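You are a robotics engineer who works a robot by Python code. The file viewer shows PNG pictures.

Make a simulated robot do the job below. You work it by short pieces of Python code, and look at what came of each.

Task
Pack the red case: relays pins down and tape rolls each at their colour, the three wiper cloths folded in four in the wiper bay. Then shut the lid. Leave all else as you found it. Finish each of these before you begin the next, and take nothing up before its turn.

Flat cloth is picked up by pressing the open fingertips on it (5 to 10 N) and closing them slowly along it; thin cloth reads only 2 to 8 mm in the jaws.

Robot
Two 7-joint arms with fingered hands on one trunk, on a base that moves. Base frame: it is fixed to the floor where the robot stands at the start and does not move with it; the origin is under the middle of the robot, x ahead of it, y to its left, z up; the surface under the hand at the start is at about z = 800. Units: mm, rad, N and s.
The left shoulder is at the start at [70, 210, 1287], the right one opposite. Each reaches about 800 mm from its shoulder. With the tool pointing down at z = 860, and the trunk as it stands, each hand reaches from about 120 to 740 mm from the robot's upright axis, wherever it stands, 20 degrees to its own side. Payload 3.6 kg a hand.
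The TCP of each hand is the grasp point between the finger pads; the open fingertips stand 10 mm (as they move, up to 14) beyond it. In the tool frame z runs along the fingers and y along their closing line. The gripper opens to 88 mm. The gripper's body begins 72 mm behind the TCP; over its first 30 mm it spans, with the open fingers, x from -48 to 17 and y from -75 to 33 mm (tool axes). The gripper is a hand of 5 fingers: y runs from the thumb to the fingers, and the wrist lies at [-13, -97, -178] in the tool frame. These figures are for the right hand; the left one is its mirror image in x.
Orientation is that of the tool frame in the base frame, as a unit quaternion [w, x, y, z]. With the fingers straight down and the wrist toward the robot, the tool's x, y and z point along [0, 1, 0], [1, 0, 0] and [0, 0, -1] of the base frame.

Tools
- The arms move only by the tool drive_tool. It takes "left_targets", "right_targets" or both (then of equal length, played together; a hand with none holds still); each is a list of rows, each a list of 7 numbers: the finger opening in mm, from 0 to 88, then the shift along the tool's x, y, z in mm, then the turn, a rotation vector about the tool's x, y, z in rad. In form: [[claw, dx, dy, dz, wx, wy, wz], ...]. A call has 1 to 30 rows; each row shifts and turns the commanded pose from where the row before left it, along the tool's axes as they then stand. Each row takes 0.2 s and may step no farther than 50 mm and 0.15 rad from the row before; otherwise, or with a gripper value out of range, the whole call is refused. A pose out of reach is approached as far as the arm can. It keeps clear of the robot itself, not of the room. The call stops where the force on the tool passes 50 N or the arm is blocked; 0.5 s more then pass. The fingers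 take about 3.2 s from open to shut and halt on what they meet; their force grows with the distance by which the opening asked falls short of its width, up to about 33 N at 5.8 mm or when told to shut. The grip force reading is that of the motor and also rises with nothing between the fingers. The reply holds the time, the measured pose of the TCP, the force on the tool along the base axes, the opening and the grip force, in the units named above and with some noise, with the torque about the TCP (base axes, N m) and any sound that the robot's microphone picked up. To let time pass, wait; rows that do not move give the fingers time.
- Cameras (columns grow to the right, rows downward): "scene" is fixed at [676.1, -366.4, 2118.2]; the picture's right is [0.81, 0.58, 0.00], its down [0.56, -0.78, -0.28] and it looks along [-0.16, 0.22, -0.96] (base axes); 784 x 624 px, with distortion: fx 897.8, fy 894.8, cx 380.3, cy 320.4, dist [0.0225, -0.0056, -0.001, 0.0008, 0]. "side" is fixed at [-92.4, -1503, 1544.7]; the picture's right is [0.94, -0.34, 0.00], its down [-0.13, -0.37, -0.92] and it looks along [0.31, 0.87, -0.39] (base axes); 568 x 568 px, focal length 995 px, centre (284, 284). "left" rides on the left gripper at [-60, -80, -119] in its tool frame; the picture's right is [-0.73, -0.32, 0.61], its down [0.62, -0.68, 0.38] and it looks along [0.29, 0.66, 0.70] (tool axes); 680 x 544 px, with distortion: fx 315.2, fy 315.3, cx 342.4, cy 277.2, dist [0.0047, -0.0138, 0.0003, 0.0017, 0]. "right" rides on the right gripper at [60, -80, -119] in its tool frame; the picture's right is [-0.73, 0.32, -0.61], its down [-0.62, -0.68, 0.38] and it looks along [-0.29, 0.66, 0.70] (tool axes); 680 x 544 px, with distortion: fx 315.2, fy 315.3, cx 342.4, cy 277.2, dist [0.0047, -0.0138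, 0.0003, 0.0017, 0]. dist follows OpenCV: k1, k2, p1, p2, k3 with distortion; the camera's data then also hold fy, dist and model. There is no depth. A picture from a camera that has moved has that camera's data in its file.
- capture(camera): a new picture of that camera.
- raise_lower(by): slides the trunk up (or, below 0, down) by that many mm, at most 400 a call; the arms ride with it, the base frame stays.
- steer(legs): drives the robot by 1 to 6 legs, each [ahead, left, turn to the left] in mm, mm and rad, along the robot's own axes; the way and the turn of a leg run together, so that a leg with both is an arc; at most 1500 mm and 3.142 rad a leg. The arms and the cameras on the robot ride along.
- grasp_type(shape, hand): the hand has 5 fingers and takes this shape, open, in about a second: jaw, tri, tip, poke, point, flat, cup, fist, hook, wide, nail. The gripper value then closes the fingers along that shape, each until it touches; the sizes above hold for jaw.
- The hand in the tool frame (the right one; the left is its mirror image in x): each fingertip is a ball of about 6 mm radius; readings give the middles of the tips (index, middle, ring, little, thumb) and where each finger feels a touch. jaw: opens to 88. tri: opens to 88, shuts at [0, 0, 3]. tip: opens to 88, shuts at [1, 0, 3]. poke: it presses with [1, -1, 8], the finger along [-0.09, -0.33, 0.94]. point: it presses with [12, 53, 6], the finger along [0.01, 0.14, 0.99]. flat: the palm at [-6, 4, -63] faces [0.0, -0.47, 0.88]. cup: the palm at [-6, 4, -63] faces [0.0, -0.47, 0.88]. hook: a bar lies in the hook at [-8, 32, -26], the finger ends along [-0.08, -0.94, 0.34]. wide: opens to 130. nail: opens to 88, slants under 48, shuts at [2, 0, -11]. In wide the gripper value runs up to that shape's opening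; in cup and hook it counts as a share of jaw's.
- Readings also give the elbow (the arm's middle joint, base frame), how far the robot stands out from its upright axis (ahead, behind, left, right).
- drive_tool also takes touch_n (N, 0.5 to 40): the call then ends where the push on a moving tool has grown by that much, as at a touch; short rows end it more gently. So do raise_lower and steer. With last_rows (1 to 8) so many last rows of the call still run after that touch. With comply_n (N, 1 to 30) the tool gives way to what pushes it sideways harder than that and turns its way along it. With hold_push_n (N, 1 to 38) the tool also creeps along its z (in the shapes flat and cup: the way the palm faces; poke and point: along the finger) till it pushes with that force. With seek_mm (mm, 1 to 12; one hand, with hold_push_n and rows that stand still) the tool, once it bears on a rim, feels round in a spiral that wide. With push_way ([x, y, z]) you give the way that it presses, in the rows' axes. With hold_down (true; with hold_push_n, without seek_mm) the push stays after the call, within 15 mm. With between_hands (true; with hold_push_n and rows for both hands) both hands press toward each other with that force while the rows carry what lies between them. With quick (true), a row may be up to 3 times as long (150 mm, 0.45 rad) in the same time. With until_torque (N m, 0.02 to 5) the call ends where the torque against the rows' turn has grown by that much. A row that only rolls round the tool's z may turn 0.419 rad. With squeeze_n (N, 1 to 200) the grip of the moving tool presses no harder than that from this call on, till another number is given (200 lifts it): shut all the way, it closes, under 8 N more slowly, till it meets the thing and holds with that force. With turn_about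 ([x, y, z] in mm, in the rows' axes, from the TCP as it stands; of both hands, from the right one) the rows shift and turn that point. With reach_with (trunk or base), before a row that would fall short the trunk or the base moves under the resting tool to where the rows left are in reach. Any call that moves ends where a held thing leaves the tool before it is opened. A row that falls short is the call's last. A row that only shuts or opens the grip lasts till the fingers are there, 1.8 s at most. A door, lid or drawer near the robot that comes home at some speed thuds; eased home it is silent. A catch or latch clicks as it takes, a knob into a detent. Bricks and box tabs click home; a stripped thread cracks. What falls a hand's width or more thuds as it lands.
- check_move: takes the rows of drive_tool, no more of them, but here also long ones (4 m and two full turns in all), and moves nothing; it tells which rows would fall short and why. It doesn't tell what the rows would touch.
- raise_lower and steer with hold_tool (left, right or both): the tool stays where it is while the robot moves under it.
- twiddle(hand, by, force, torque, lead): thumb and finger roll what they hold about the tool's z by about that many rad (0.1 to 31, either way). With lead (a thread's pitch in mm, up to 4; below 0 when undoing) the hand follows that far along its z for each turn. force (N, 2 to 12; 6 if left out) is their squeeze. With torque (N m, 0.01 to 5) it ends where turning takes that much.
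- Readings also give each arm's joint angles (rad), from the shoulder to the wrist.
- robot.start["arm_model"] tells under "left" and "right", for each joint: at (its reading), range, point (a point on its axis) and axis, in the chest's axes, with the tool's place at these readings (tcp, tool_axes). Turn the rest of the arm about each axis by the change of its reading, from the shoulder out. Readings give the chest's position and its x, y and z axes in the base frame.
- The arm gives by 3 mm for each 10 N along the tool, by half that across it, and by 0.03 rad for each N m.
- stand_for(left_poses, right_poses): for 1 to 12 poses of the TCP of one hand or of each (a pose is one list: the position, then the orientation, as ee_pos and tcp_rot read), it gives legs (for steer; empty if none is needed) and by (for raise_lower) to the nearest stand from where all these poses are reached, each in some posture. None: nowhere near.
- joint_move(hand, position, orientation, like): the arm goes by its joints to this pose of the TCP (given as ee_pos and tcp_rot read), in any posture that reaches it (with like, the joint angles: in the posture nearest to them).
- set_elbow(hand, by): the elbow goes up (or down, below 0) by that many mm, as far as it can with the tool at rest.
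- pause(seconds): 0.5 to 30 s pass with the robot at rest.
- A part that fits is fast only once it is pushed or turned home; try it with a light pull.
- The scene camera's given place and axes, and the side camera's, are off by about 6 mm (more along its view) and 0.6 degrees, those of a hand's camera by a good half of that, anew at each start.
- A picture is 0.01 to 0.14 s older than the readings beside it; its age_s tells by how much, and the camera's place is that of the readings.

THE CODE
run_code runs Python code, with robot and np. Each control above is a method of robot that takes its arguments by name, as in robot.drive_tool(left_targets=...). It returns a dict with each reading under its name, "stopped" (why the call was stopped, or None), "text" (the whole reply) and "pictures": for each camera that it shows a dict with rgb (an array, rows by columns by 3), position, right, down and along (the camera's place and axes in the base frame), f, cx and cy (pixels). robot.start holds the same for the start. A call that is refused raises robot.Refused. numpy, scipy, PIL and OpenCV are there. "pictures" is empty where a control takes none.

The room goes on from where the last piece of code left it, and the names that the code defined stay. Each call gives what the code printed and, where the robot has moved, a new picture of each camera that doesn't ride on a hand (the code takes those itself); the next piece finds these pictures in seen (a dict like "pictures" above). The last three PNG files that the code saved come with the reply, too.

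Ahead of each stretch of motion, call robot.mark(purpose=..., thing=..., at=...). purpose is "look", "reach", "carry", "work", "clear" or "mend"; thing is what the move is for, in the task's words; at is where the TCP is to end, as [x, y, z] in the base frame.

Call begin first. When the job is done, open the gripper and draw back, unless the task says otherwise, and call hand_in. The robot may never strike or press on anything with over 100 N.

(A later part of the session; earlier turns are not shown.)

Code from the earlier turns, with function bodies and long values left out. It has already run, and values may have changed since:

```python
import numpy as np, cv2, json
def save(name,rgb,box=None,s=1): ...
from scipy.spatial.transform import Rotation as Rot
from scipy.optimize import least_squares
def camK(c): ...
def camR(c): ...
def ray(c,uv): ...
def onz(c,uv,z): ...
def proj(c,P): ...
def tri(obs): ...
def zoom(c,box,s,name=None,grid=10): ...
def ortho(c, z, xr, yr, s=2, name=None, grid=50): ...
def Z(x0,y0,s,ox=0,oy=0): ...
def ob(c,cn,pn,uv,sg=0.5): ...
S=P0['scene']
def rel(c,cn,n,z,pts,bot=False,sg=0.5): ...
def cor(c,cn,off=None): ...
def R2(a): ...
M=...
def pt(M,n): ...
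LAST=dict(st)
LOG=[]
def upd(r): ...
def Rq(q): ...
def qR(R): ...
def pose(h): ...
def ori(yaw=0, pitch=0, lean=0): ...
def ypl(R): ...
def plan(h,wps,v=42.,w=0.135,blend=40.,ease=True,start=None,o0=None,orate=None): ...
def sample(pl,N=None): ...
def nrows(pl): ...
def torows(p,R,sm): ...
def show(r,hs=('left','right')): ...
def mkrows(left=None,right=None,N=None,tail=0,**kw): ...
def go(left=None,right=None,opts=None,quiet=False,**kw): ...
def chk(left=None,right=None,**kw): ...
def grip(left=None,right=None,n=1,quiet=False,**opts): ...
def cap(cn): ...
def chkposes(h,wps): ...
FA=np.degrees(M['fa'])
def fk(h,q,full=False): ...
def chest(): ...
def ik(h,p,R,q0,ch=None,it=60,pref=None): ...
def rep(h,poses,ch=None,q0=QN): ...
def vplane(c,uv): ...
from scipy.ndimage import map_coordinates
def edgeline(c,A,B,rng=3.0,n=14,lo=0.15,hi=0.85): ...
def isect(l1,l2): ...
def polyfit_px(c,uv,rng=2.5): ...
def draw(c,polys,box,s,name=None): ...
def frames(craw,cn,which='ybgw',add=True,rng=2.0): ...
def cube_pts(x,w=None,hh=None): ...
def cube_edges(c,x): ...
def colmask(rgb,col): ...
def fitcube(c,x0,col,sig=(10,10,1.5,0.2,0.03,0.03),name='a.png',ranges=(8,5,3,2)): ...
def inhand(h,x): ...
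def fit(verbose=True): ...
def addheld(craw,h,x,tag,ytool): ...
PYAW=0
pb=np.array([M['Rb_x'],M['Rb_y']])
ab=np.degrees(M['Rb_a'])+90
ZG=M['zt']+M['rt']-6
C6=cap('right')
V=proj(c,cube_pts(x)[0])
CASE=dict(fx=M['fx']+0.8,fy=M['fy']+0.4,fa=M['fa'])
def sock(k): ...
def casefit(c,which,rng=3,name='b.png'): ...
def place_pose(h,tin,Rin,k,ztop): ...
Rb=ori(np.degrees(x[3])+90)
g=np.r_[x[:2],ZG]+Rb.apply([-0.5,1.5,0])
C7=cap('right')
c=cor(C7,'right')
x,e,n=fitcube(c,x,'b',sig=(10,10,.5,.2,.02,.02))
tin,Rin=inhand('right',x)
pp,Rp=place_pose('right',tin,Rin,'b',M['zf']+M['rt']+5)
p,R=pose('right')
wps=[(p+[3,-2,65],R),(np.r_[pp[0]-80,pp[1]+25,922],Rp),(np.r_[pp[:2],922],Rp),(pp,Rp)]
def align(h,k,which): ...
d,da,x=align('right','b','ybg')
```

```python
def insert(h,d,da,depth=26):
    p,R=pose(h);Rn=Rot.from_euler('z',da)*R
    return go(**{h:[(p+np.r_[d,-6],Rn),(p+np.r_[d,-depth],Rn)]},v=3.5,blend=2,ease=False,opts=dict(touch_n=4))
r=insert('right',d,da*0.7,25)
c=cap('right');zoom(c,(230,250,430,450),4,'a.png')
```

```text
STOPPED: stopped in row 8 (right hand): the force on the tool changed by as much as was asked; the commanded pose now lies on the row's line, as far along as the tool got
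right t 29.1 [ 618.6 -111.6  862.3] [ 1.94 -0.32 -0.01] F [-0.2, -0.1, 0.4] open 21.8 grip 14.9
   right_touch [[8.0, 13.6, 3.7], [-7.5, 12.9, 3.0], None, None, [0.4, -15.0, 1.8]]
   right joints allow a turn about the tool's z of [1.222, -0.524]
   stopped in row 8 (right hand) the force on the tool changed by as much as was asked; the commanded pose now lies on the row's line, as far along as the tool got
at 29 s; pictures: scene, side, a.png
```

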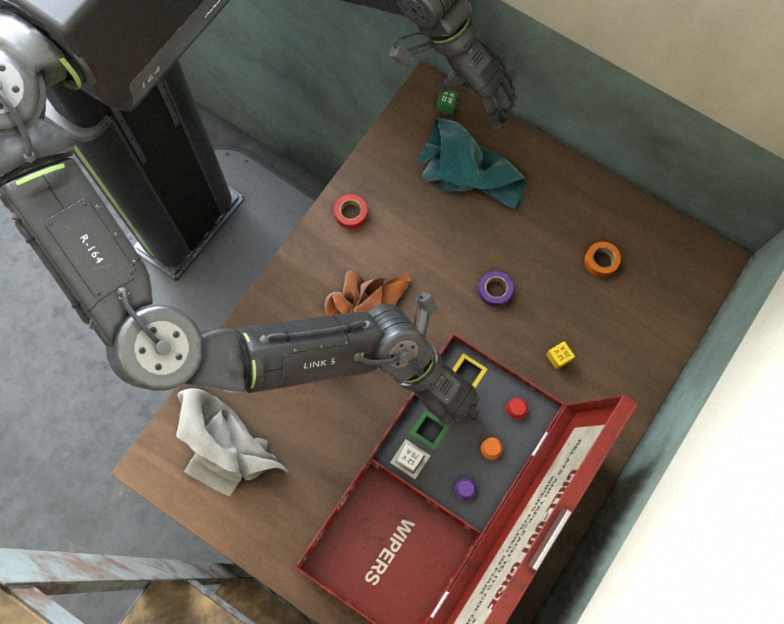

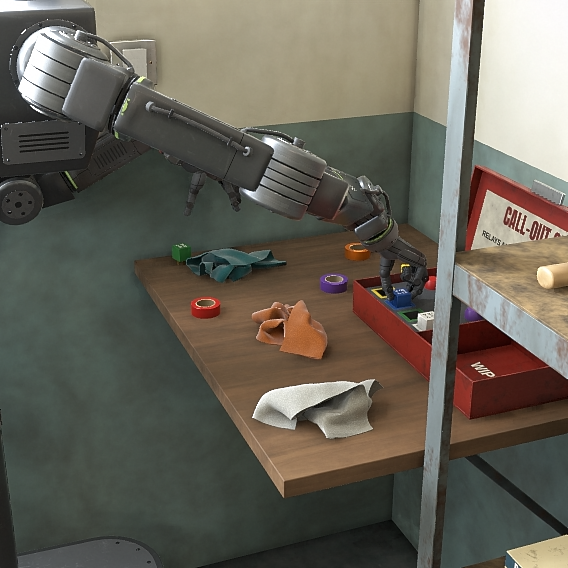

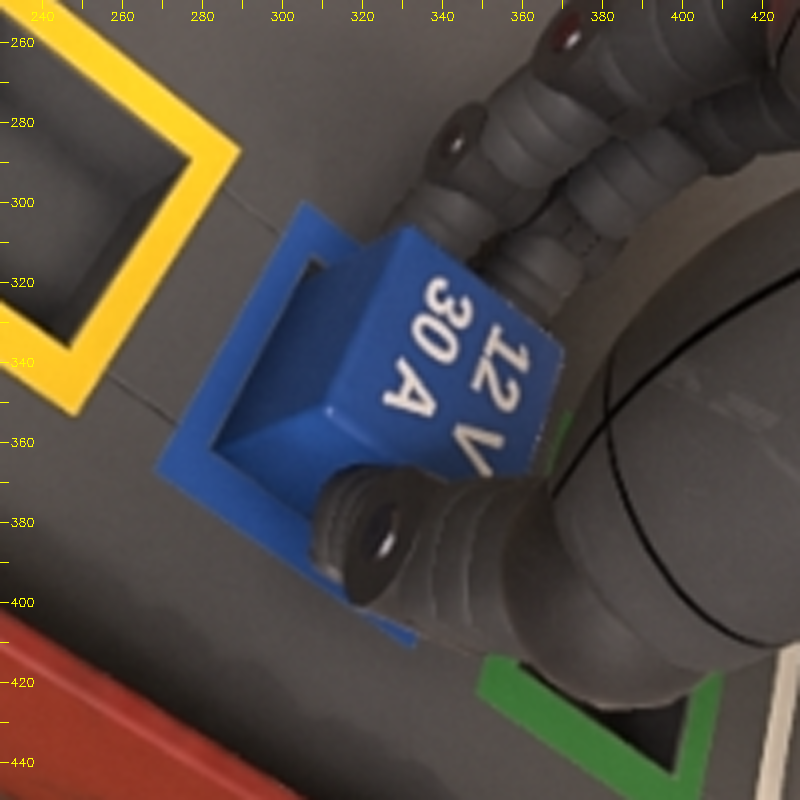

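```python
p,R=pose('right')
robot.mark(purpose='clear',thing='blue relay',at=[370.,-235.,895.])
grip(right=42,quiet=True)
wps=[(p+[0,0,50],R,46),([470,-190,912],ori(8),50),([370,-235,895],ori(10),50)]
go(right=wps,v=38,blend=30)
print(LAST['right_elbow'],LAST['right_joint angles'],LAST['stands out'])
def chkshift(h,wps,b):
    b=np.array(b,float);chkposes(h,[(np.array(a,float)-b,R) for a,R in wps])
for b in ([80,-100,0],[100,-120,0],[100,-120,-60]):
    print('=====',b)
    chkshift('left',[([334,296,880],ori(12,0,-10)),([334,296,835],ori(12,0,-10)),([334,296,900],ori(12,0,-10)),([480,0,920],ori(5,0,-10)),([618,-163,920],ori(FA,0,-10)),([618,-163,860],ori(FA,0,-10))],b)
    chkshift('left',[([712,46,890],ori(-23)),([712,46,833],ori(-23)),([712,46,900],ori(-23)),([615,-61,920],ori(FA)),([615,-61,860],ori(FA))],b)
    chkshift('left',[([682,218,880],ori(-10)),([682,218,815],ori(-10)),([682,218,890],ori(-10)),([705,-134,900],ori(-35)),([705,-134,860],ori(-35))],b)
```

```text
right t 34.1 [ 369.7 -234.4  894.3] [ 9.9  -0.07 -0.09] F [0.3, 0.1, -0.1] open 49.3 grip 0.0
   right joints allow a turn about the tool's z of [0.524, -0.698]
[160.0, -495.0, 1209.0] [0.894, 1.271, -1.712, 2.286, 0.148, -0.909, 1.396] [460.0, 270.0, 330.0, 560.0]
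===== [80, -100, 0]
left hand would fall short: row 4, 5, 6 (row 4: the arm would meet the robot's body; short by 59.0 mm and 0.017 rad; another posture of the arm reaches the last pose; with reach_with the robot looks for a place from which the rows are in reach)
left fingertips at the last pose, as now bent (base frame): [[586.0, -66.0, 858.0], [587.0, -52.0, 859.0], [587.0, -38.0, 865.0], [584.0, -28.0, 883.0], [487.0, -64.0, 860.0]]
every row is in reach
left fingertips at the last pose, as now bent (base frame): [[583.0, 36.0, 859.0], [584.0, 50.0, 858.0], [583.0, 64.0, 861.0], [581.0, 77.0, 877.0], [484.0, 38.0, 860.0]]
every row is in reach
left fingertips at the last pose, as now bent (base frame): [[661.0, -66.0, 859.0], [670.0, -55.0, 858.0], [678.0, -43.0, 861.0], [684.0, -32.0, 877.0], [583.0, -5.0, 860.0]]
===== [100, -120, 0]
left hand would fall short: row 4, 5, 6 (row 4: the arm would meet the robot's body; short by 31.0 mm and 0.017 rad; another posture of the arm reaches the last pose; with reach_with the robot looks for a place from which the rows are in reach)
left fingertips at the last pose, as now bent (base frame): [[566.0, -46.0, 858.0], [567.0, -32.0, 859.0], [567.0, -18.0, 865.0], [564.0, -8.0, 883.0], [467.0, -44.0, 860.0]]
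every row is in reach
left fingertips at the last pose, as now bent (base frame): [[563.0, 56.0, 859.0], [564.0, 70.0, 858.0], [563.0, 84.0, 861.0], [561.0, 97.0, 877.0], [464.0, 58.0, 860.0]]
every row is in reach
left fingertips at the last pose, as now bent (base frame): [[641.0, -46.0, 859.0], [650.0, -35.0, 858.0], [658.0, -23.0, 861.0], [664.0, -12.0, 877.0], [563.0, 15.0, 860.0]]
===== [100, -120, -60]
left hand would fall short: row 3, 4, 5, 6 (row 3: joint 4 at its end (1 is at the shoulder); short by 7.0 mm and 0.0 rad; another posture of the arm reaches the last pose; with reach_with the robot looks for a place from which the rows are in reach)
left fingertips at the last pose, as now bent (base frame): [[566.0, -46.0, 918.0], [567.0, -32.0, 919.0], [566.0, -18.0, 925.0], [564.0, -8.0, 943.0], [467.0, -44.0, 920.0]]
every row is in reach
left fingertips at the last pose, as now bent (base frame): [[563.0, 56.0, 919.0], [564.0, 70.0, 918.0], [563.0, 84.0, 921.0], [561.0, 97.0, 937.0], [464.0, 58.0, 920.0]]
every row is in reach
left fingertips at the last pose, as now bent (base frame): [[641.0, -46.0, 919.0], [650.0, -35.0, 918.0], [658.0, -23.0, 921.0], [664.0, -11.0, 937.0], [563.0, 15.0, 920.0]]
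at 34 s; pictures: scene, side
```

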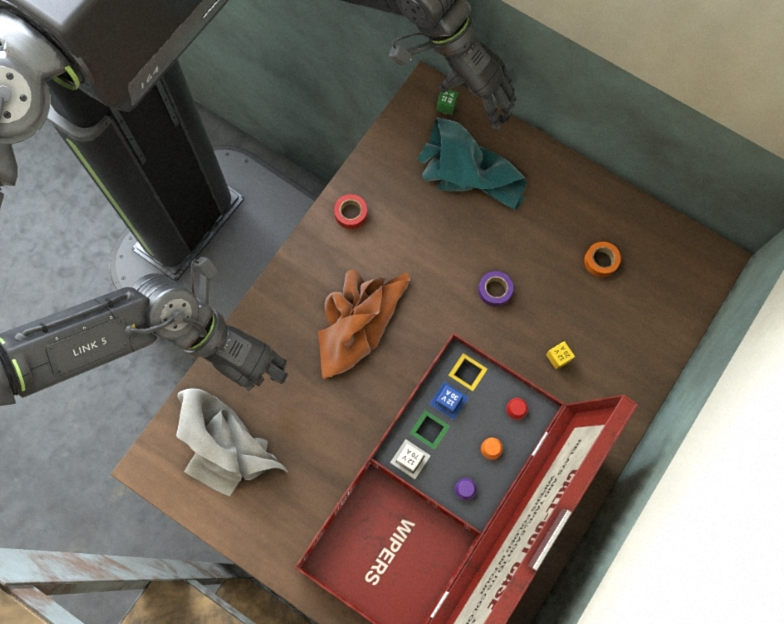

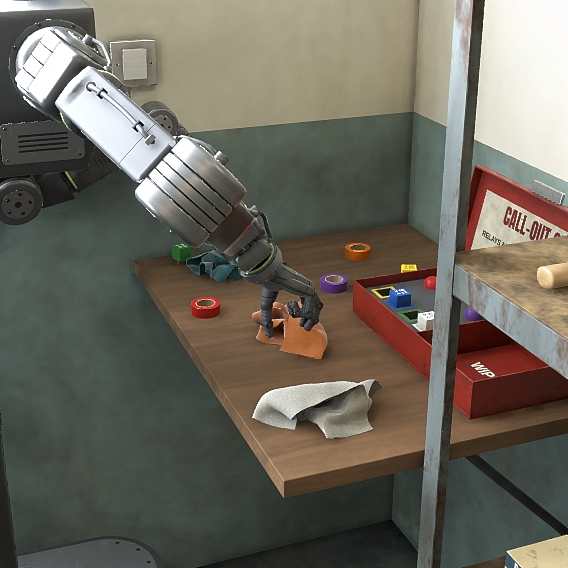

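```python
def chkposes(h,wps):
    p,R=pose(h); rows=torows(p,R,[(np.array(a,float),b,60) for a,b in wps])
    print(robot.check_move(**{h+'_targets':rows})['text'].split('\n')[0][:260])
for b in ([100,-160,0],[100,-190,0],[130,-170,0],[80,-200,0]):
    print('=====',b)
    for ln in (-10,-5):
        chkshift('left',[([334,296,880],ori(12,0,ln)),([334,296,835],ori(12,0,ln)),([334,296,900],ori(12,0,ln)),([500,60,920],ori(5,0,ln)),([618,-163,920],ori(FA,0,ln)),([618,-163,860],ori(FA,0,ln))],b)
    chkshift('left',[([682,218,880],ori(0)),([682,218,815],ori(0)),([682,218,890],ori(0)),([705,-134,900],ori(-35)),([705,-134,860],ori(-35)),([705,-134,900],ori(-35)),([574,81,880],ori(-20)),([574,81,815],ori(-20)),([574,81,900],ori(-20)),([707,-203,900],ori(-35)),([707,-203,860],ori(-35)),([707,-203,900],ori(-35)),([318,55,890],ori(-20)),([318,55,815],ori(-20))],b)
```

```text
===== [100, -160, 0]
every row is in reach
every row is in reach
left hand would fall short: row 13 (row 13: joint 4 at its end (1 is at the shoulder); short by 43.0 mm and 0.017 rad; another posture of the arm reaches the last pose; with reach_with the robot looks for a place from which the rows are in reach)
===== [100, -190, 0]
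every row is in reach
every row is in reach
every row is in reach
===== [130, -170, 0]
every row is in reach
every row is in reach
left hand would fall short: row 13 (row 13: joint 4 at its end (1 is at the shoulder); short by 82.0 mm and 0.052 rad; another posture of the arm reaches the last pose; with reach_with the robot looks for a place from which the rows are in reach)
===== [80, -200, 0]
every row is in reach
every row is in reach
every row is in reach
at 34 s; pictures: scene, side
```

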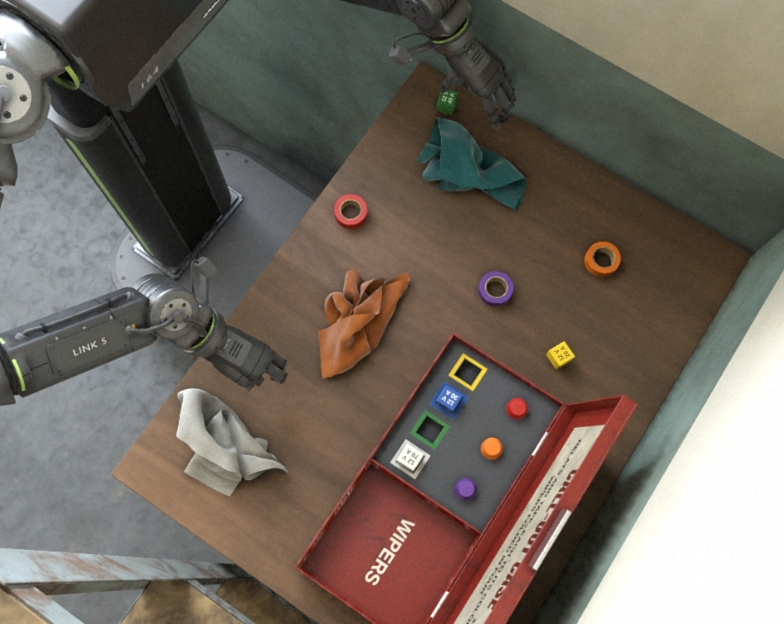

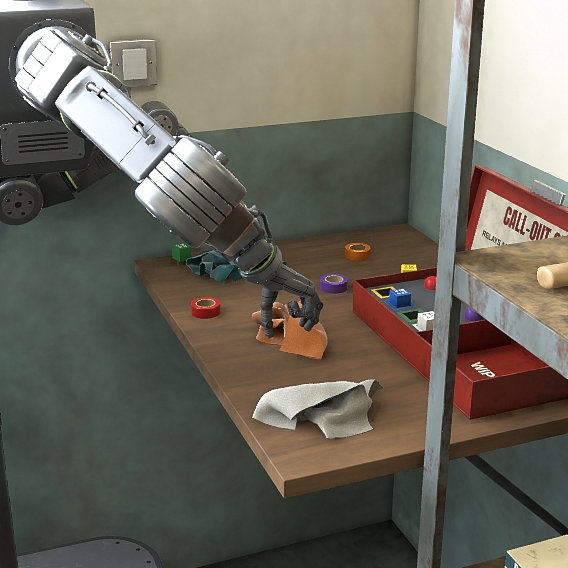

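```python
robot.mark(purpose='reach',thing='green relay',at=[334.,296.,835.])
r=upd(robot.steer(legs=[[80,-180,0]],hold_tool='left'));show(r)
print(LAST['robot x, y, heading'],LAST['left_elbow'],LAST['left_joint angles'],LAST['right_elbow'],LAST['stands out'],LAST['chest position'])
r=upd(robot.grasp_type(shape='tri',hand='left'));print(LAST['left_fingertips'])
C8=cap('left');c=cor(C8,'left')
x,e,n=fitcube(c,[M['Rg_x'],M['Rg_y'],M['zt']+M['rt'],M['Rg_a'],0,0],'g',sig=(10,10,.5,.2,.01,.01));print(x.round(3),e,n,M['Rg_x'],M['Rg_y'])
C9=cap('right');zoom(C9,(0,0,680,544),1.5,'b.png',0)
```

```text
left t 38.7 [391.7 265.3 918.3] [ 0.   -0.16 -0.  ] F [-0.6, -0.7, 0.4] open 87.6 grip 0.1
right t 38.7 [ 449.3 -413.8  894.4] [ 9.9  -0.07 -0.09] F [0.2, -0.4, 0.0] open 49.3 grip 0.1
[77.5, -180.7, -0.002] [29.0, 169.0, 1040.0] [-0.536, 0.407, 0.714, 2.117, 0.867, -1.232, -0.333] [240.0, -675.0, 1209.0] [430.0, 270.0, 500.0, 560.0] [80.6, -180.0, 1286.9]
[[-7.1, 49.0, 2.0], [7.6, 50.5, 3.3], [22.2, -5.2, -42.7], [30.6, -6.8, -46.7], [-0.3, -50.2, 1.0]]
[ 3.34400e+02  2.96508e+02  8.41067e+02 -1.23900e+00 -1.20000e-02
 -0.00000e+00] 0.18093029125905158 85 334.10127789222406 296.36704695339836
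at 40 s; pictures: scene, side, a.png, b.png
```

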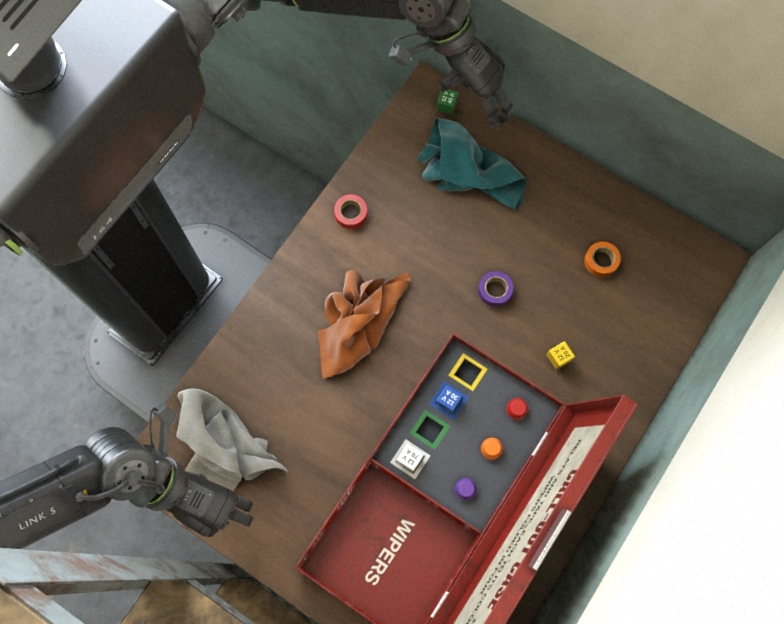

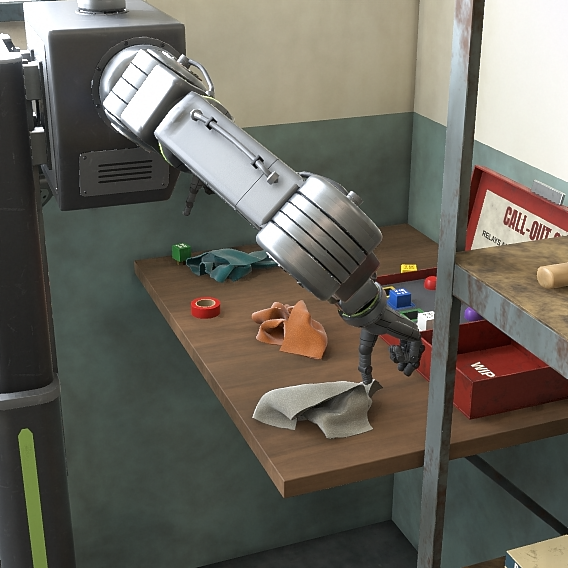

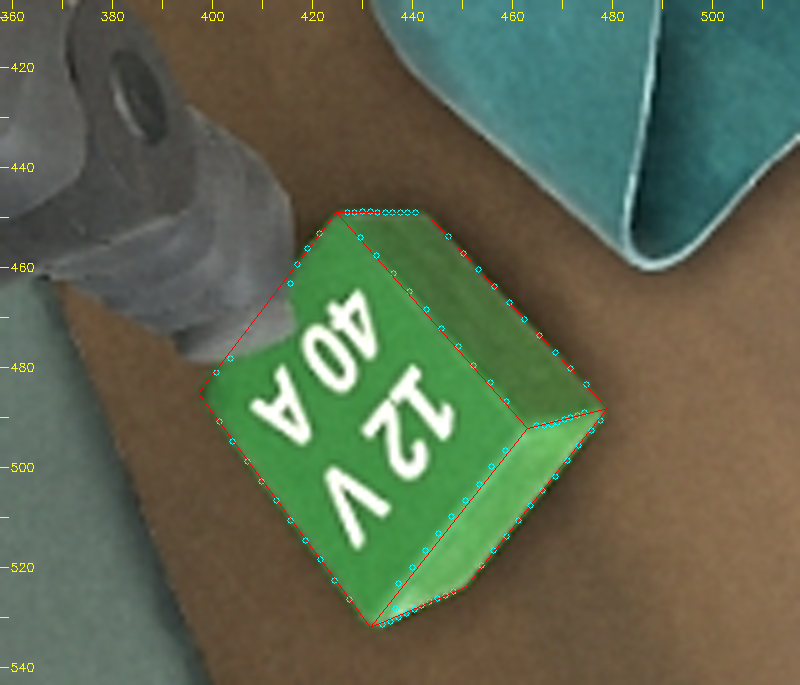

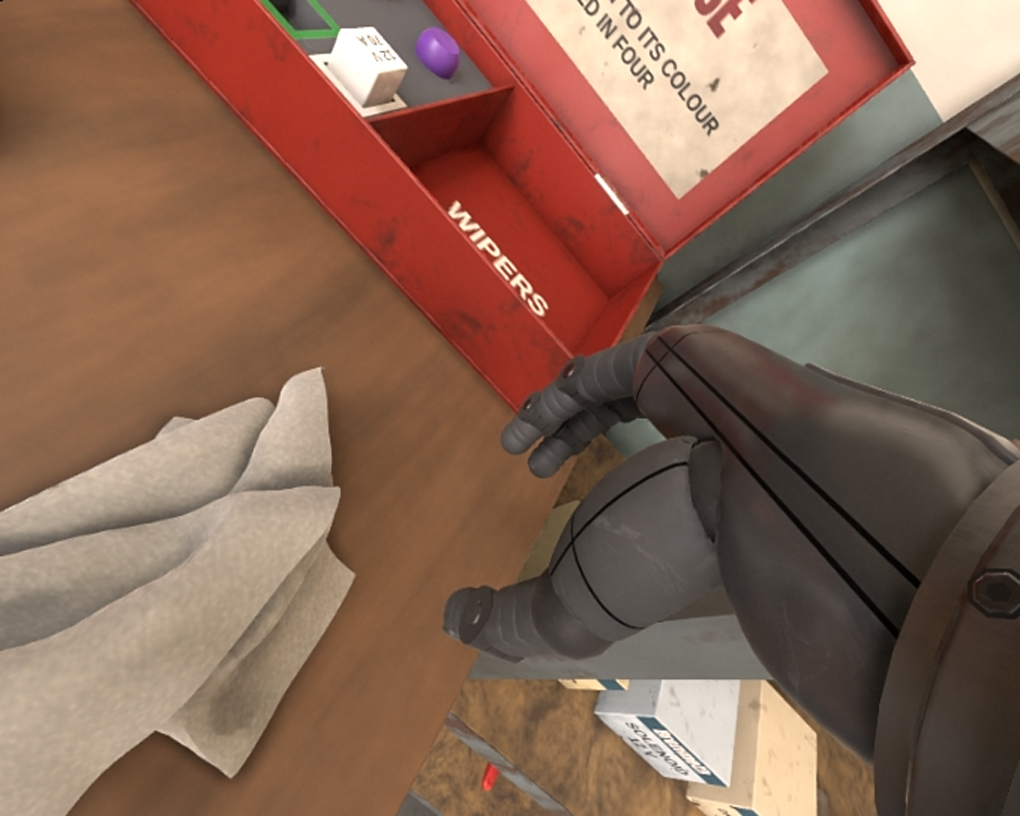

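```python
Rg=ori(15,0,-12);g=np.r_[x[:2],ZG-1]+Rg.apply([-1,1.5,0])
wps=[(g+[0,-4,40],Rg,48)]
chk(left=wps+[(g,Rg,42)])
go(left=wps,v=22,w=0.09)
C10=cap('left');c=cor(C10,'left')
x,e,n=fitcube(c,x,'g',sig=(10,10,.5,.2,.01,.01),name='b.png');print(x.round(3),e,n)
r=go(left=[(g+[0,-1,15],Rg,44),(g,Rg,44)],v=5,ease=False,opts=dict(touch_n=4))
print(LAST['left_elbow'])
C11=cap('left');c=cor(C11,'left')
x2,e,n=fitcube(c,x,'g',sig=(10,10,.5,.2,.01,.01));print(x2.round(3),e,n)
```

```text
5 rows
every row is in reach
left fingertips at the last pose, as now bent (base frame): [[384.0, 302.0, 830.0], [382.0, 316.0, 832.0], [326.0, 306.0, 881.0], [322.0, 314.0, 886.0], [287.0, 283.0, 833.0]]
left t 41.5 [335.4 292.1 872.9] [ 15.02   0.17 -11.85] F [0.2, -0.6, -0.4] open 42.0 grip 0.1
   left joints allow a turn about the tool's z of [2.443, -0.698]
[ 3.35155e+02  2.94875e+02  8.41423e+02 -1.24100e+00 -1.00000e-02
  1.00000e-03] 0.18053425167854686 90
left t 43.7 [336.4 295.7 834.3] [ 15.05  -0.09 -12.38] F [-0.1, -0.7, 0.5] open 44.5 grip 0.2
   left joints allow a turn about the tool's z of [4.363, -0.698]
[-14.0, 120.0, 1042.0]
[ 3.35260e+02  2.94795e+02  8.41151e+02 -1.24200e+00 -7.00000e-03
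  0.00000e+00] 0.19485065053817863 85
at 44 s; pictures: scene, side, b.png, a.png
```

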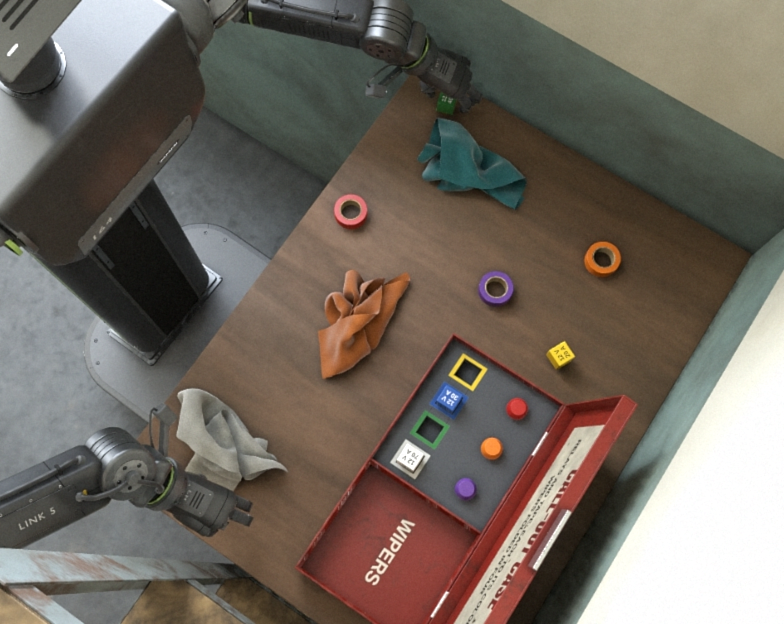

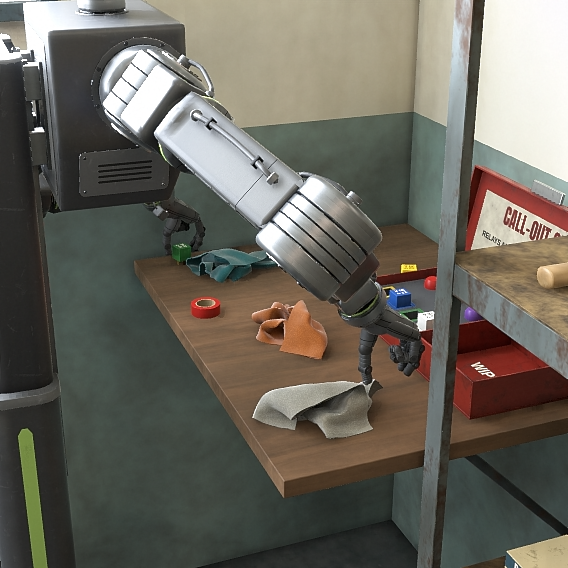

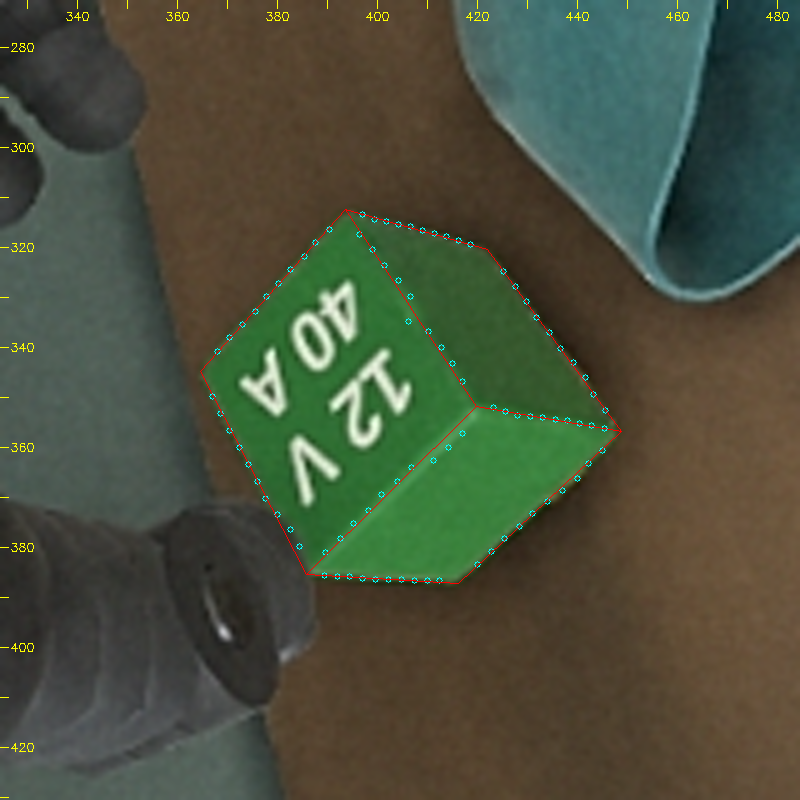

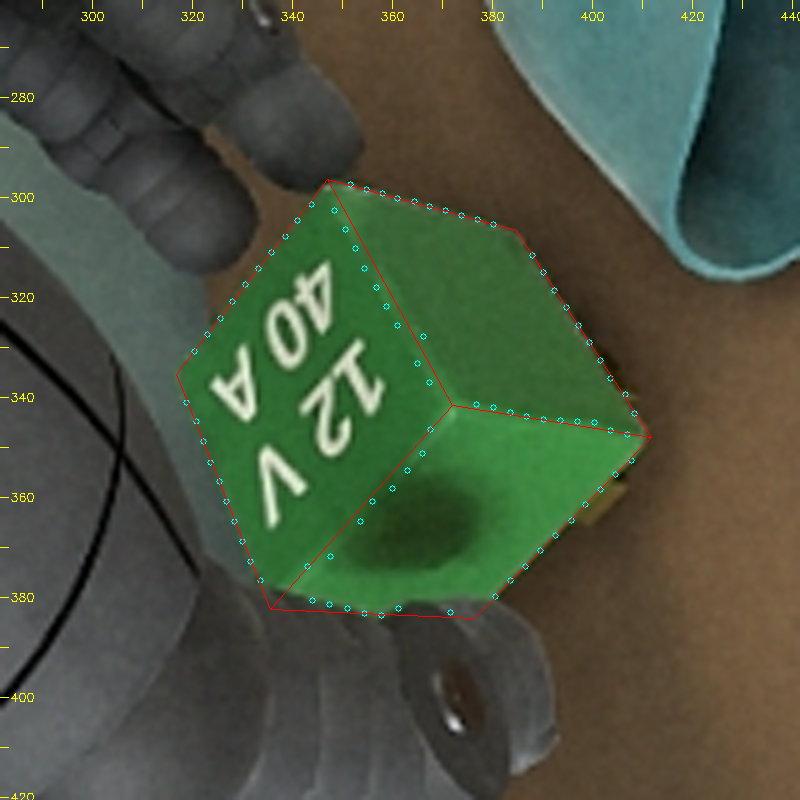

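```python
def addcube(craw,h,x,tag,sg=0.6):
    V=proj(cor(craw,h),cube_pts(x)[0])
    for i in range(4): ob(craw,h,f'R{tag}T{i}',V[i],sg);ob(craw,h,f'R{tag}B{i}',V[i+4],sg)
addcube(C10,'left',x,'g');addcube(C11,'left',x2,'g')
r=grip(left=0,squeeze_n=15);print(LAST['left_fingertips'])
C12=cap('left');c=cor(C12,'left')
x,e,n=fitcube(c,x2,'g',sig=(10,10,.5,.2,.02,.02));print(x.round(3),e,n,inhand('left',x)[0])
T=r['left_touch'];yt=((T[0][1]+T[1][1])/2+T[4][1])/2;print('touch centre',yt)
addheld(C12,'left',x,'2',yt-0.2)
fit()
c=cor(C12,'left')
x,e,n=fitcube(c,x,'g',sig=(10,10,.5,.2,.02,.02));print(x.round(3),e,n);x[4:]=0
tin,Rin=inhand('left',x);print(tin)
pp,Rp=place_pose('left',tin,Rin,'g',M['zf']+M['rt']+5);print(pp,ypl(Rp))
p,R=pose('left')
wps=[(p+[3,-6,75],R),(np.r_[pp[0]-60,pp[1]+90,928],Rp),(np.r_[pp[:2],928],Rp),(pp,Rp)]
chk(left=wps)
```

```text
left t 45.7 [336.5 295.6 834.5] [ 15.04  -0.02 -12.29] F [0.1, -1.0, 1.1] open 19.0 grip 14.7
   left_mean force [-0.08, -0.84, 0.65]
   left_touch [[-7.0, 11.1, 4.2], [7.6, 10.6, 3.5], None, None, [0.1, -17.1, 3.3]]
   right_mean force [0.38, -0.06, -0.23]
   left joints allow a turn about the tool's z of [4.363, -0.698]
[[-7.2, 14.8, 3.3], [8.1, 15.1, 3.3], [20.8, -6.1, -50.6], [29.6, -6.1, -55.7], [0.4, -20.4, 3.7]]
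[ 3.33229e+02  2.94994e+02  8.41127e+02 -1.30700e+00 -2.70000e-02
  7.00000e-03] 0.23217415681495046 65 [ 1.66737176 -3.31827798 -6.41820656]
touch centre -3.125000000000001
zt=800.2(1.2), zf=844.4(1.0), F=41.3(0.1), fx=615.3(0.4), fy=-60.5(0.5), fa=0.030, fp=51.0(0.1), rw=27.3(0.1), rh=26.4(0.1), rt=37.7(0.6), th=18.9(0.8), zpeg=859.8(1.1), Rb_x=406.4(0.4), Rb_y=66.1(0.4), Rb_a=-0.729, Rw_x=402.9(0.4), Rw_y=-197.5(0.5), Rw_a=-0.252, Ry_x=712.5(0.4), Ry_y=45.9(0.5), Ry_a=-0.401, Rg_x=334.9(0.5), Rg_y=297.3(0.7), Rg_a=-1.245, Tr_x=318.2(0.6), Tr_y=55.7(0.8), Tp_x=574.6(0.6), Tp_y=81.8(0.7), To_x=682.5(0.7), To_y=218.7(0.8), Pegr_x=702.6(0.7), Pegr_y=-65.0(0.7), Pego_x=705.7(0.7), Pego_y=-133.8(0.6), Pegp_x=707.4(0.7), Pegp_y=-202.4(0.7), c0_x=566.0(0.5), c0_y=-28.6(0.5), c3_x=578.4(0.7), c3_y=-426.6(0.8), zc=861.1(1.1), R1_x=397.6(0.4), R1_y=-196.0(0.5), R1_a=-0.281, R2_x=332.6(0.5), R2_y=297.4(0.8), R2_a=-1.317
scene [ 1.2  0.1 -8.1] [-0.1   0.08  0.11]
side [ 2.9  1.1 -1.4] [-0.19 -0.06 -0.03]
left [0.7 2.5 7.4] [0.16 0.2  0.2 ]
right [-2.3 -3.7  2.4] [ 0.05  0.2  -0.08]
rms 0.598306190031244 []
[ 3.33028e+02  2.97576e+02  8.37657e+02 -1.31100e+00 -2.80000e-02
  8.00000e-03] 0.2605925725059687 65
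[ 3.41646331 -2.84126608 -2.48577664]
[ 621.13635672 -165.11233792  883.92234105] [  1.79  -0.02 -12.29]
17 rows
every row is in reach
left fingertips at the last pose, as now bent (base frame): [[635.0, -172.0, 880.0], [635.0, -156.0, 884.0], [614.0, -155.0, 939.0], [613.0, -147.0, 945.0], [600.0, -165.0, 882.0]]
at 46 s; pictures: scene, side, a.png
```

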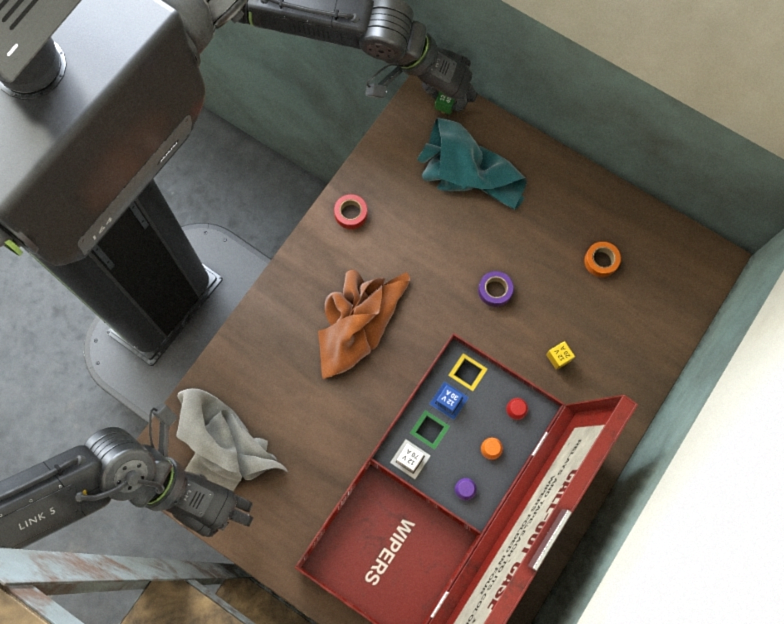

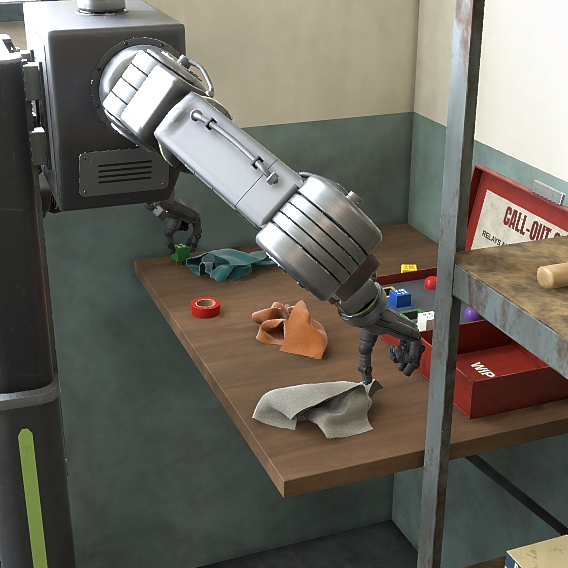

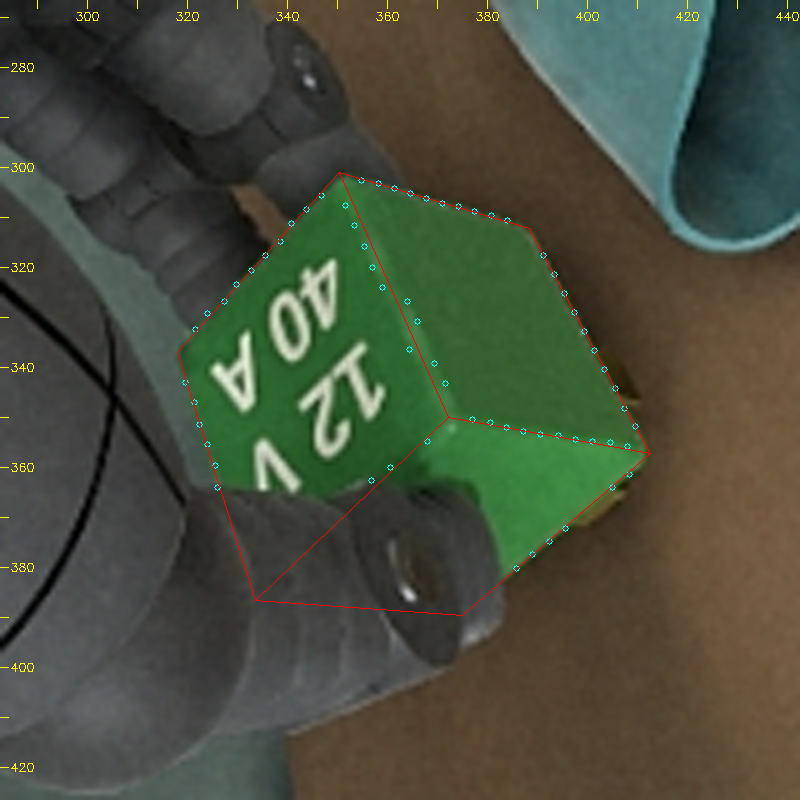

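```python
robot.mark(purpose='carry',thing='green relay',at=[float(pp[0]),float(pp[1]),862.])
go(left=wps,v=38)
print(LAST['left_elbow'],LAST['left_joint angles'])
d,da,x=align('left','g','ygw')
```

```text
STOPPED: stopped in row 9 (left hand): the arm was blocked (forearm on something outside); the commanded pose is now the measured one
left t 49.0 [454.3  86.9 917.4] [  6.95   0.57 -12.  ] F [-0.1, -0.5, -0.1] open 19.3 grip 15.2
   left_touch [[-7.3, 11.6, 4.5], [8.4, 10.8, 3.4], None, None, [-0.5, -16.7, 3.7]]
   left joints allow a turn about the tool's z of [4.014, 0.0]
   the left forearm leant on something, up to 123 N 
   hardest press of base, trunk or arm so far 33 N
   stops so far 1
   stopped in row 9 (left hand) the arm was blocked (forearm on something outside); the commanded pose is now the measured one
[198.0, 293.0, 1134.0] [0.195, 1.096, -0.862, 2.34, 0.115, -1.429, 1.18]
case [ 6.14761e+02 -6.06050e+01  2.70000e-02] n 23 med 0.07
cube [ 4.50579e+02  8.91280e+01  9.20490e+02 -1.45700e+00 -6.00000e-03
  1.00000e-02] 0.24301343876471926 66 inhand [ 3.3 -3.4 -2.5] offset [ 167.15 -251.95] dyaw -0.086
at 49 s; hardest press of base, trunk or arm so far: 33 N; pictures: scene, side, a.png, b.png
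```

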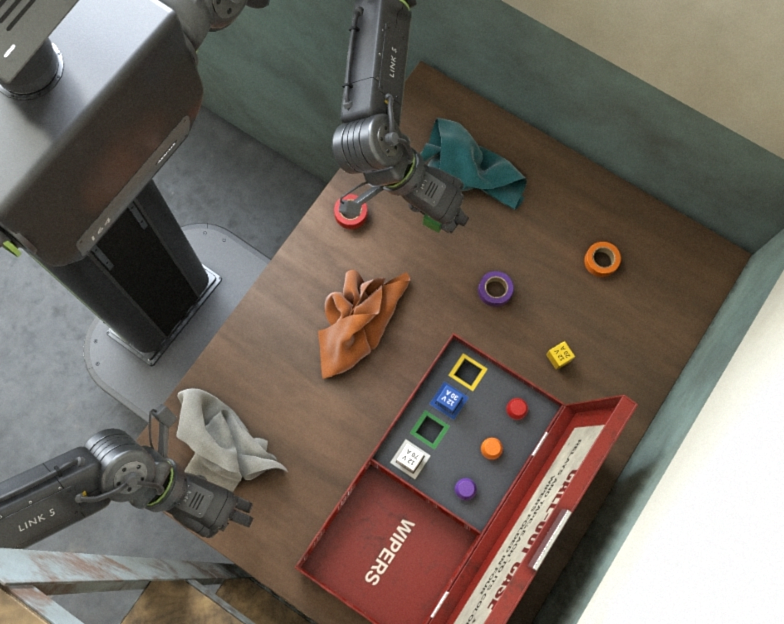

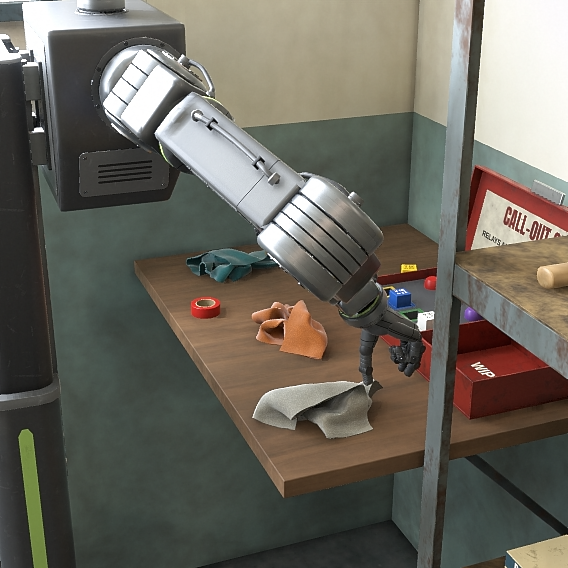

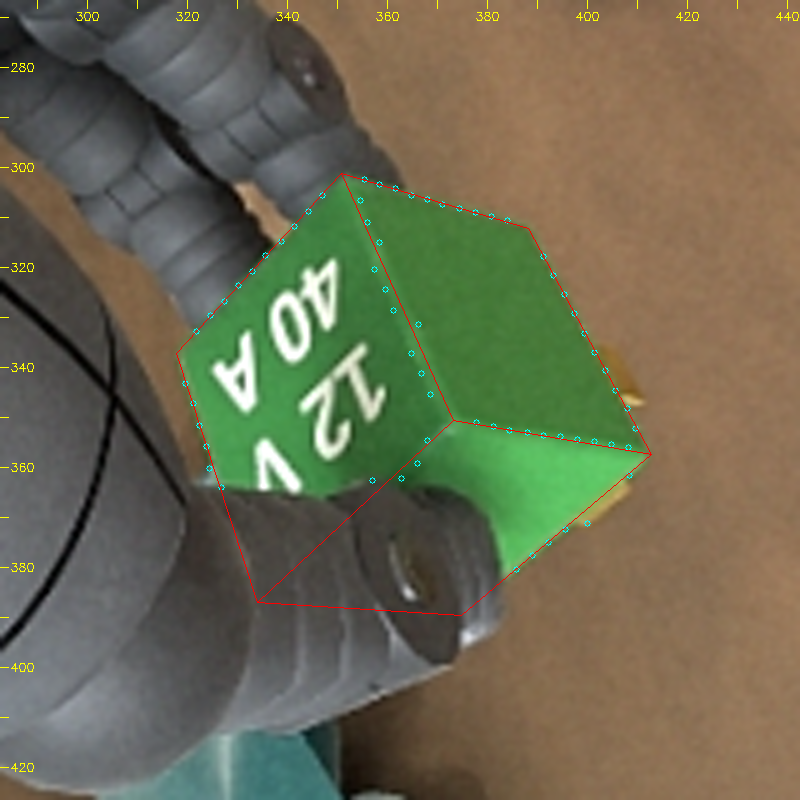

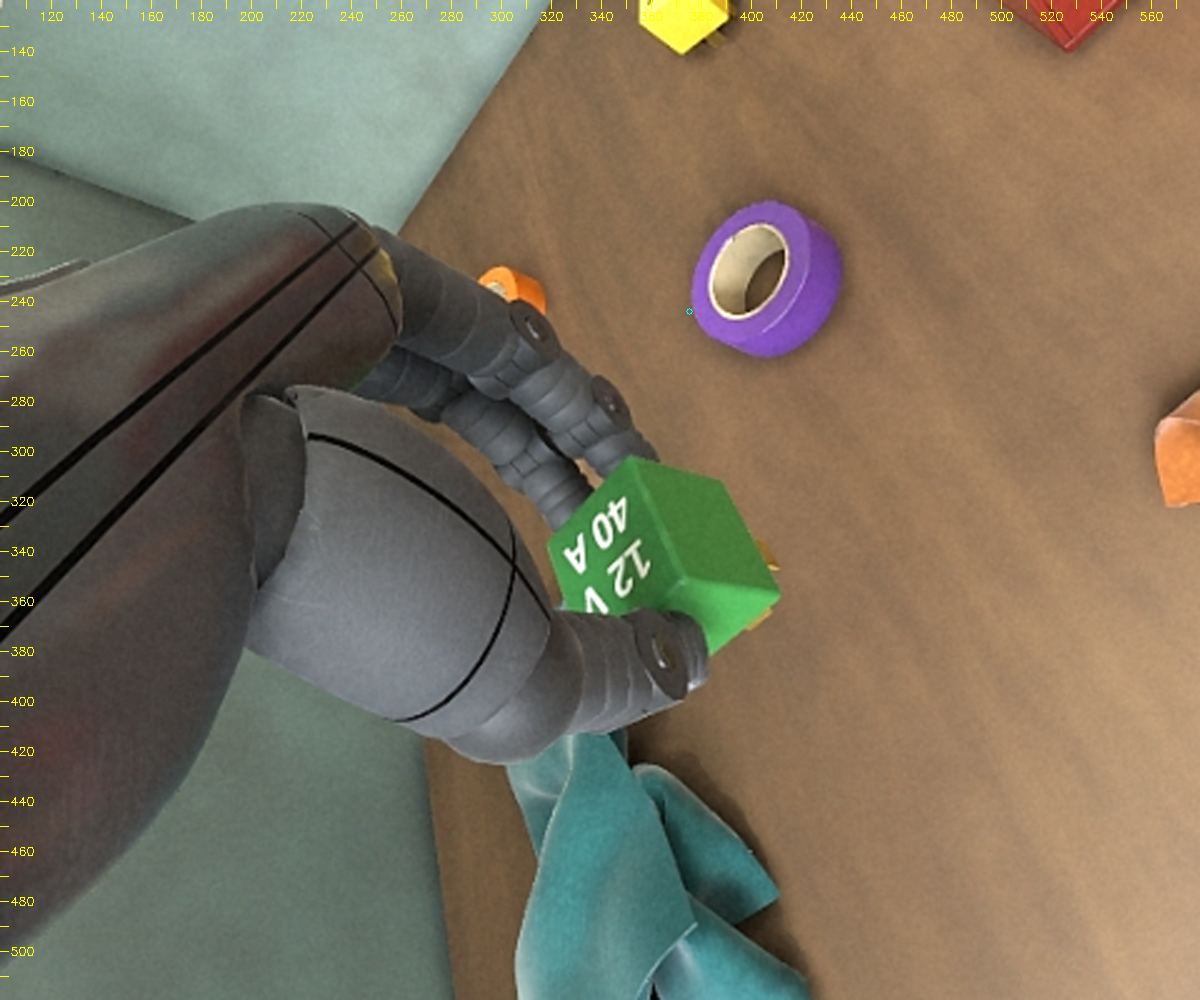

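```python
CASE.update(fx=615.33,fy=-60.44,fa=0.028)
print(LOG[-1]['text'][-900:])
for L in LOG:
    if 'left_joint angles' in L: print(L['t'],'L',L['left_ee_pos'],L['left_joint angles'],L['left_elbow'],'| R',L['right_ee_pos'],L['right_joint angles'])
```

```text
rce: [-0.3, 0.2, -0.3]
right_moment: [0.0, -0.04, -0.03]
right_opening: 49.3
right_gripper_force: 0.0
right_shape: tri
right_fingertips: [[6.6, 31.5, 2.9], [-7.1, 30.0, 3.8], [-21.1, -6.6, -47.5], [-31.1, -7.8, -51.5], [0.0, -30.8, 3.2]]
right_joint angles: [0.892, 1.269, -1.712, 2.281, 0.147, -0.904, 1.396]
right_elbow: [241.0, -674.0, 1210.0]
left joints allow a turn about the tool's z of: [4.014, 0.0]
the left forearm leant on something, up to 123 N
trunk travel left (down, up): [-823.0, 117.0]
robot x, y, heading: [77.4, -181.1, 0.002]
stands out: [430.0, 270.0, 540.0, 560.0]
chest position: [80.1, -182.4, 1287.2]
chest axes: [[1.0, 0.0034, -0.0002], [-0.0034, 1.0, 0.0017], [0.0002, -0.0017, 1.0]]
hardest press of base, trunk or arm so far: 33 N
stops so far: 1
stopped in row 9 (left hand): the arm was blocked (forearm on something outside); the commanded pose is now the measured one
0.9 L [391.6, 265.6, 918.1] [-0.26, 0.195, 0.159, 2.288, 0.25, -1.396, 0.01] [20.0, 274.0, 990.0] | R [551.4, -136.8, 1040.2] [1.503, 0.763, -1.703, 1.911, -2.313, 1.203, -1.812]
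5.2 L [391.6, 265.5, 918.1] [-0.26, 0.195, 0.157, 2.285, 0.248, -1.393, 0.01] [21.0, 274.0, 990.0] | R [398.8, -197.9, 919.9] [1.045, 1.011, -1.756, 2.295, 0.269, -1.41, 1.789]
7.3 L [391.5, 265.4, 918.2] [-0.26, 0.195, 0.159, 2.286, 0.248, -1.396, 0.01] [21.0, 274.0, 990.0] | R [399.1, -198.2, 834.9] [0.909, 0.908, -1.822, 2.056, 0.101, -1.271, 1.883]
9.2 L [391.6, 265.4, 918.1] [-0.26, 0.195, 0.159, 2.286, 0.248, -1.396, 0.01] [21.0, 274.0, 990.0] | R [399.1, -198.1, 834.8] [0.909, 0.908, -1.822, 2.056, 0.101, -1.271, 1.883]
11.7 L [392.2, 265.1, 917.7] [-0.258, 0.195, 0.157, 2.288, 0.248, -1.398, 0.012] [21.0, 274.0, 989.0] | R [622.9, -215.5, 885.8] [1.232, 0.682, -1.759, 1.33, 0.777, -0.682, 1.051]
14.3 L [392.6, 265.2, 917.6] [-0.257, 0.195, 0.157, 2.286, 0.248, -1.398, 0.012] [22.0, 274.0, 989.0] | R [622.4, -215.0, 862.5] [1.183, 0.653, -1.754, 1.262, 0.759, -0.632, 1.035]
15.8 L [392.3, 265.2, 917.7] [-0.258, 0.195, 0.157, 2.288, 0.248, -1.398, 0.012] [21.0, 274.0, 989.0] | R [622.1, -215.1, 862.1] [1.183, 0.653, -1.754, 1.262, 0.757, -0.632, 1.037]
19.9 L [392.3, 265.8, 917.5] [-0.258, 0.194, 0.157, 2.285, 0.248, -1.395, 0.01] [21.0, 274.0, 989.0] | R [404.7, 63.1, 884.5] [1.124, 0.377, -1.834, 1.857, 0.461, -0.888, 1.035]
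21.6 L [392.3, 265.9, 917.6] [-0.258, 0.195, 0.157, 2.285, 0.248, -1.396, 0.012] [21.0, 274.0, 989.0] | R [408.1, 66.1, 834.6] [1.044, 0.325, -1.869, 1.7, 0.391, -0.806, 1.045]
23.4 L [392.3, 265.9, 917.5] [-0.258, 0.194, 0.157, 2.285, 0.248, -1.396, 0.012] [21.0, 274.0, 989.0] | R [408.0, 66.1, 834.5] [1.042, 0.325, -1.868, 1.7, 0.389, -0.806, 1.045]
26.7 L [392.3, 265.5, 917.6] [-0.258, 0.195, 0.157, 2.288, 0.248, -1.398, 0.012] [21.0, 274.0, 989.0] | R [618.3, -112.7, 883.8] [1.141, 0.473, -1.62, 1.314, 0.618, -0.909, 1.201]
29.1 L [392.5, 265.5, 917.5] [-0.258, 0.195, 0.157, 2.286, 0.248, -1.396, 0.012] [21.0, 274.0, 989.0] | R [618.6, -111.6, 862.3] [1.117, 0.445, -1.644, 1.246, 0.606, -0.843, 1.196]
31.0 L [392.3, 265.5, 917.6] [-0.258, 0.195, 0.157, 2.288, 0.248, -1.396, 0.012] [21.0, 274.0, 989.0] | R [618.5, -111.8, 862.1] [1.115, 0.445, -1.646, 1.246, 0.606, -0.843, 1.196]
34.1 L [392.3, 264.8, 917.8] [-0.255, 0.195, 0.157, 2.283, 0.248, -1.396, 0.012] [22.0, 274.0, 989.0] | R [369.7, -234.4, 894.3] [0.894, 1.271, -1.712, 2.286, 0.148, -0.909, 1.396]
38.7 L [391.7, 265.3, 918.3] [-0.536, 0.407, 0.714, 2.117, 0.867, -1.232, -0.333] [29.0, 169.0, 1040.0] | R [449.3, -413.8, 894.4] [0.894, 1.269, -1.712, 2.285, 0.147, -0.908, 1.396]
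39.6 L [392.2, 265.3, 918.3] [-0.536, 0.407, 0.714, 2.117, 0.867, -1.232, -0.333] [29.0, 169.0, 1040.0] | R [449.6, -413.8, 894.3] [0.894, 1.269, -1.712, 2.285, 0.147, -0.908, 1.396]
41.5 L [335.4, 292.1, 872.9] [-0.663, 0.209, 0.684, 2.157, 0.463, -1.016, -0.202] [-15.0, 112.0, 1040.0] | R [449.4, -413.9, 894.4] [0.892, 1.267, -1.712, 2.283, 0.147, -0.908, 1.398]
43.7 L [336.4, 295.7, 834.3] [-0.668, 0.243, 0.606, 2.035, 0.417, -0.885, -0.164] [-14.0, 120.0, 1042.0] | R [449.4, -413.9, 894.3] [0.894, 1.269, -1.712, 2.285, 0.148, -0.908, 1.396]
45.7 L [336.5, 295.6, 834.5] [-0.668, 0.243, 0.606, 2.037, 0.419, -0.885, -0.164] [-14.0, 120.0, 1042.0] | R [449.4, -414.0, 894.3] [0.894, 1.269, -1.712, 2.285, 0.148, -0.908, 1.396]
49.0 L [454.3, 86.9, 917.4] [0.195, 1.096, -0.862, 2.34, 0.115, -1.429, 1.18] [198.0, 293.0, 1134.0] | R [450.0, -414.9, 893.8] [0.892, 1.269, -1.712, 2.281, 0.147, -0.904, 1.396]
at 49 s; hardest press of base, trunk or arm so far: 33 N; pictures: none, as the robot has not moved
```

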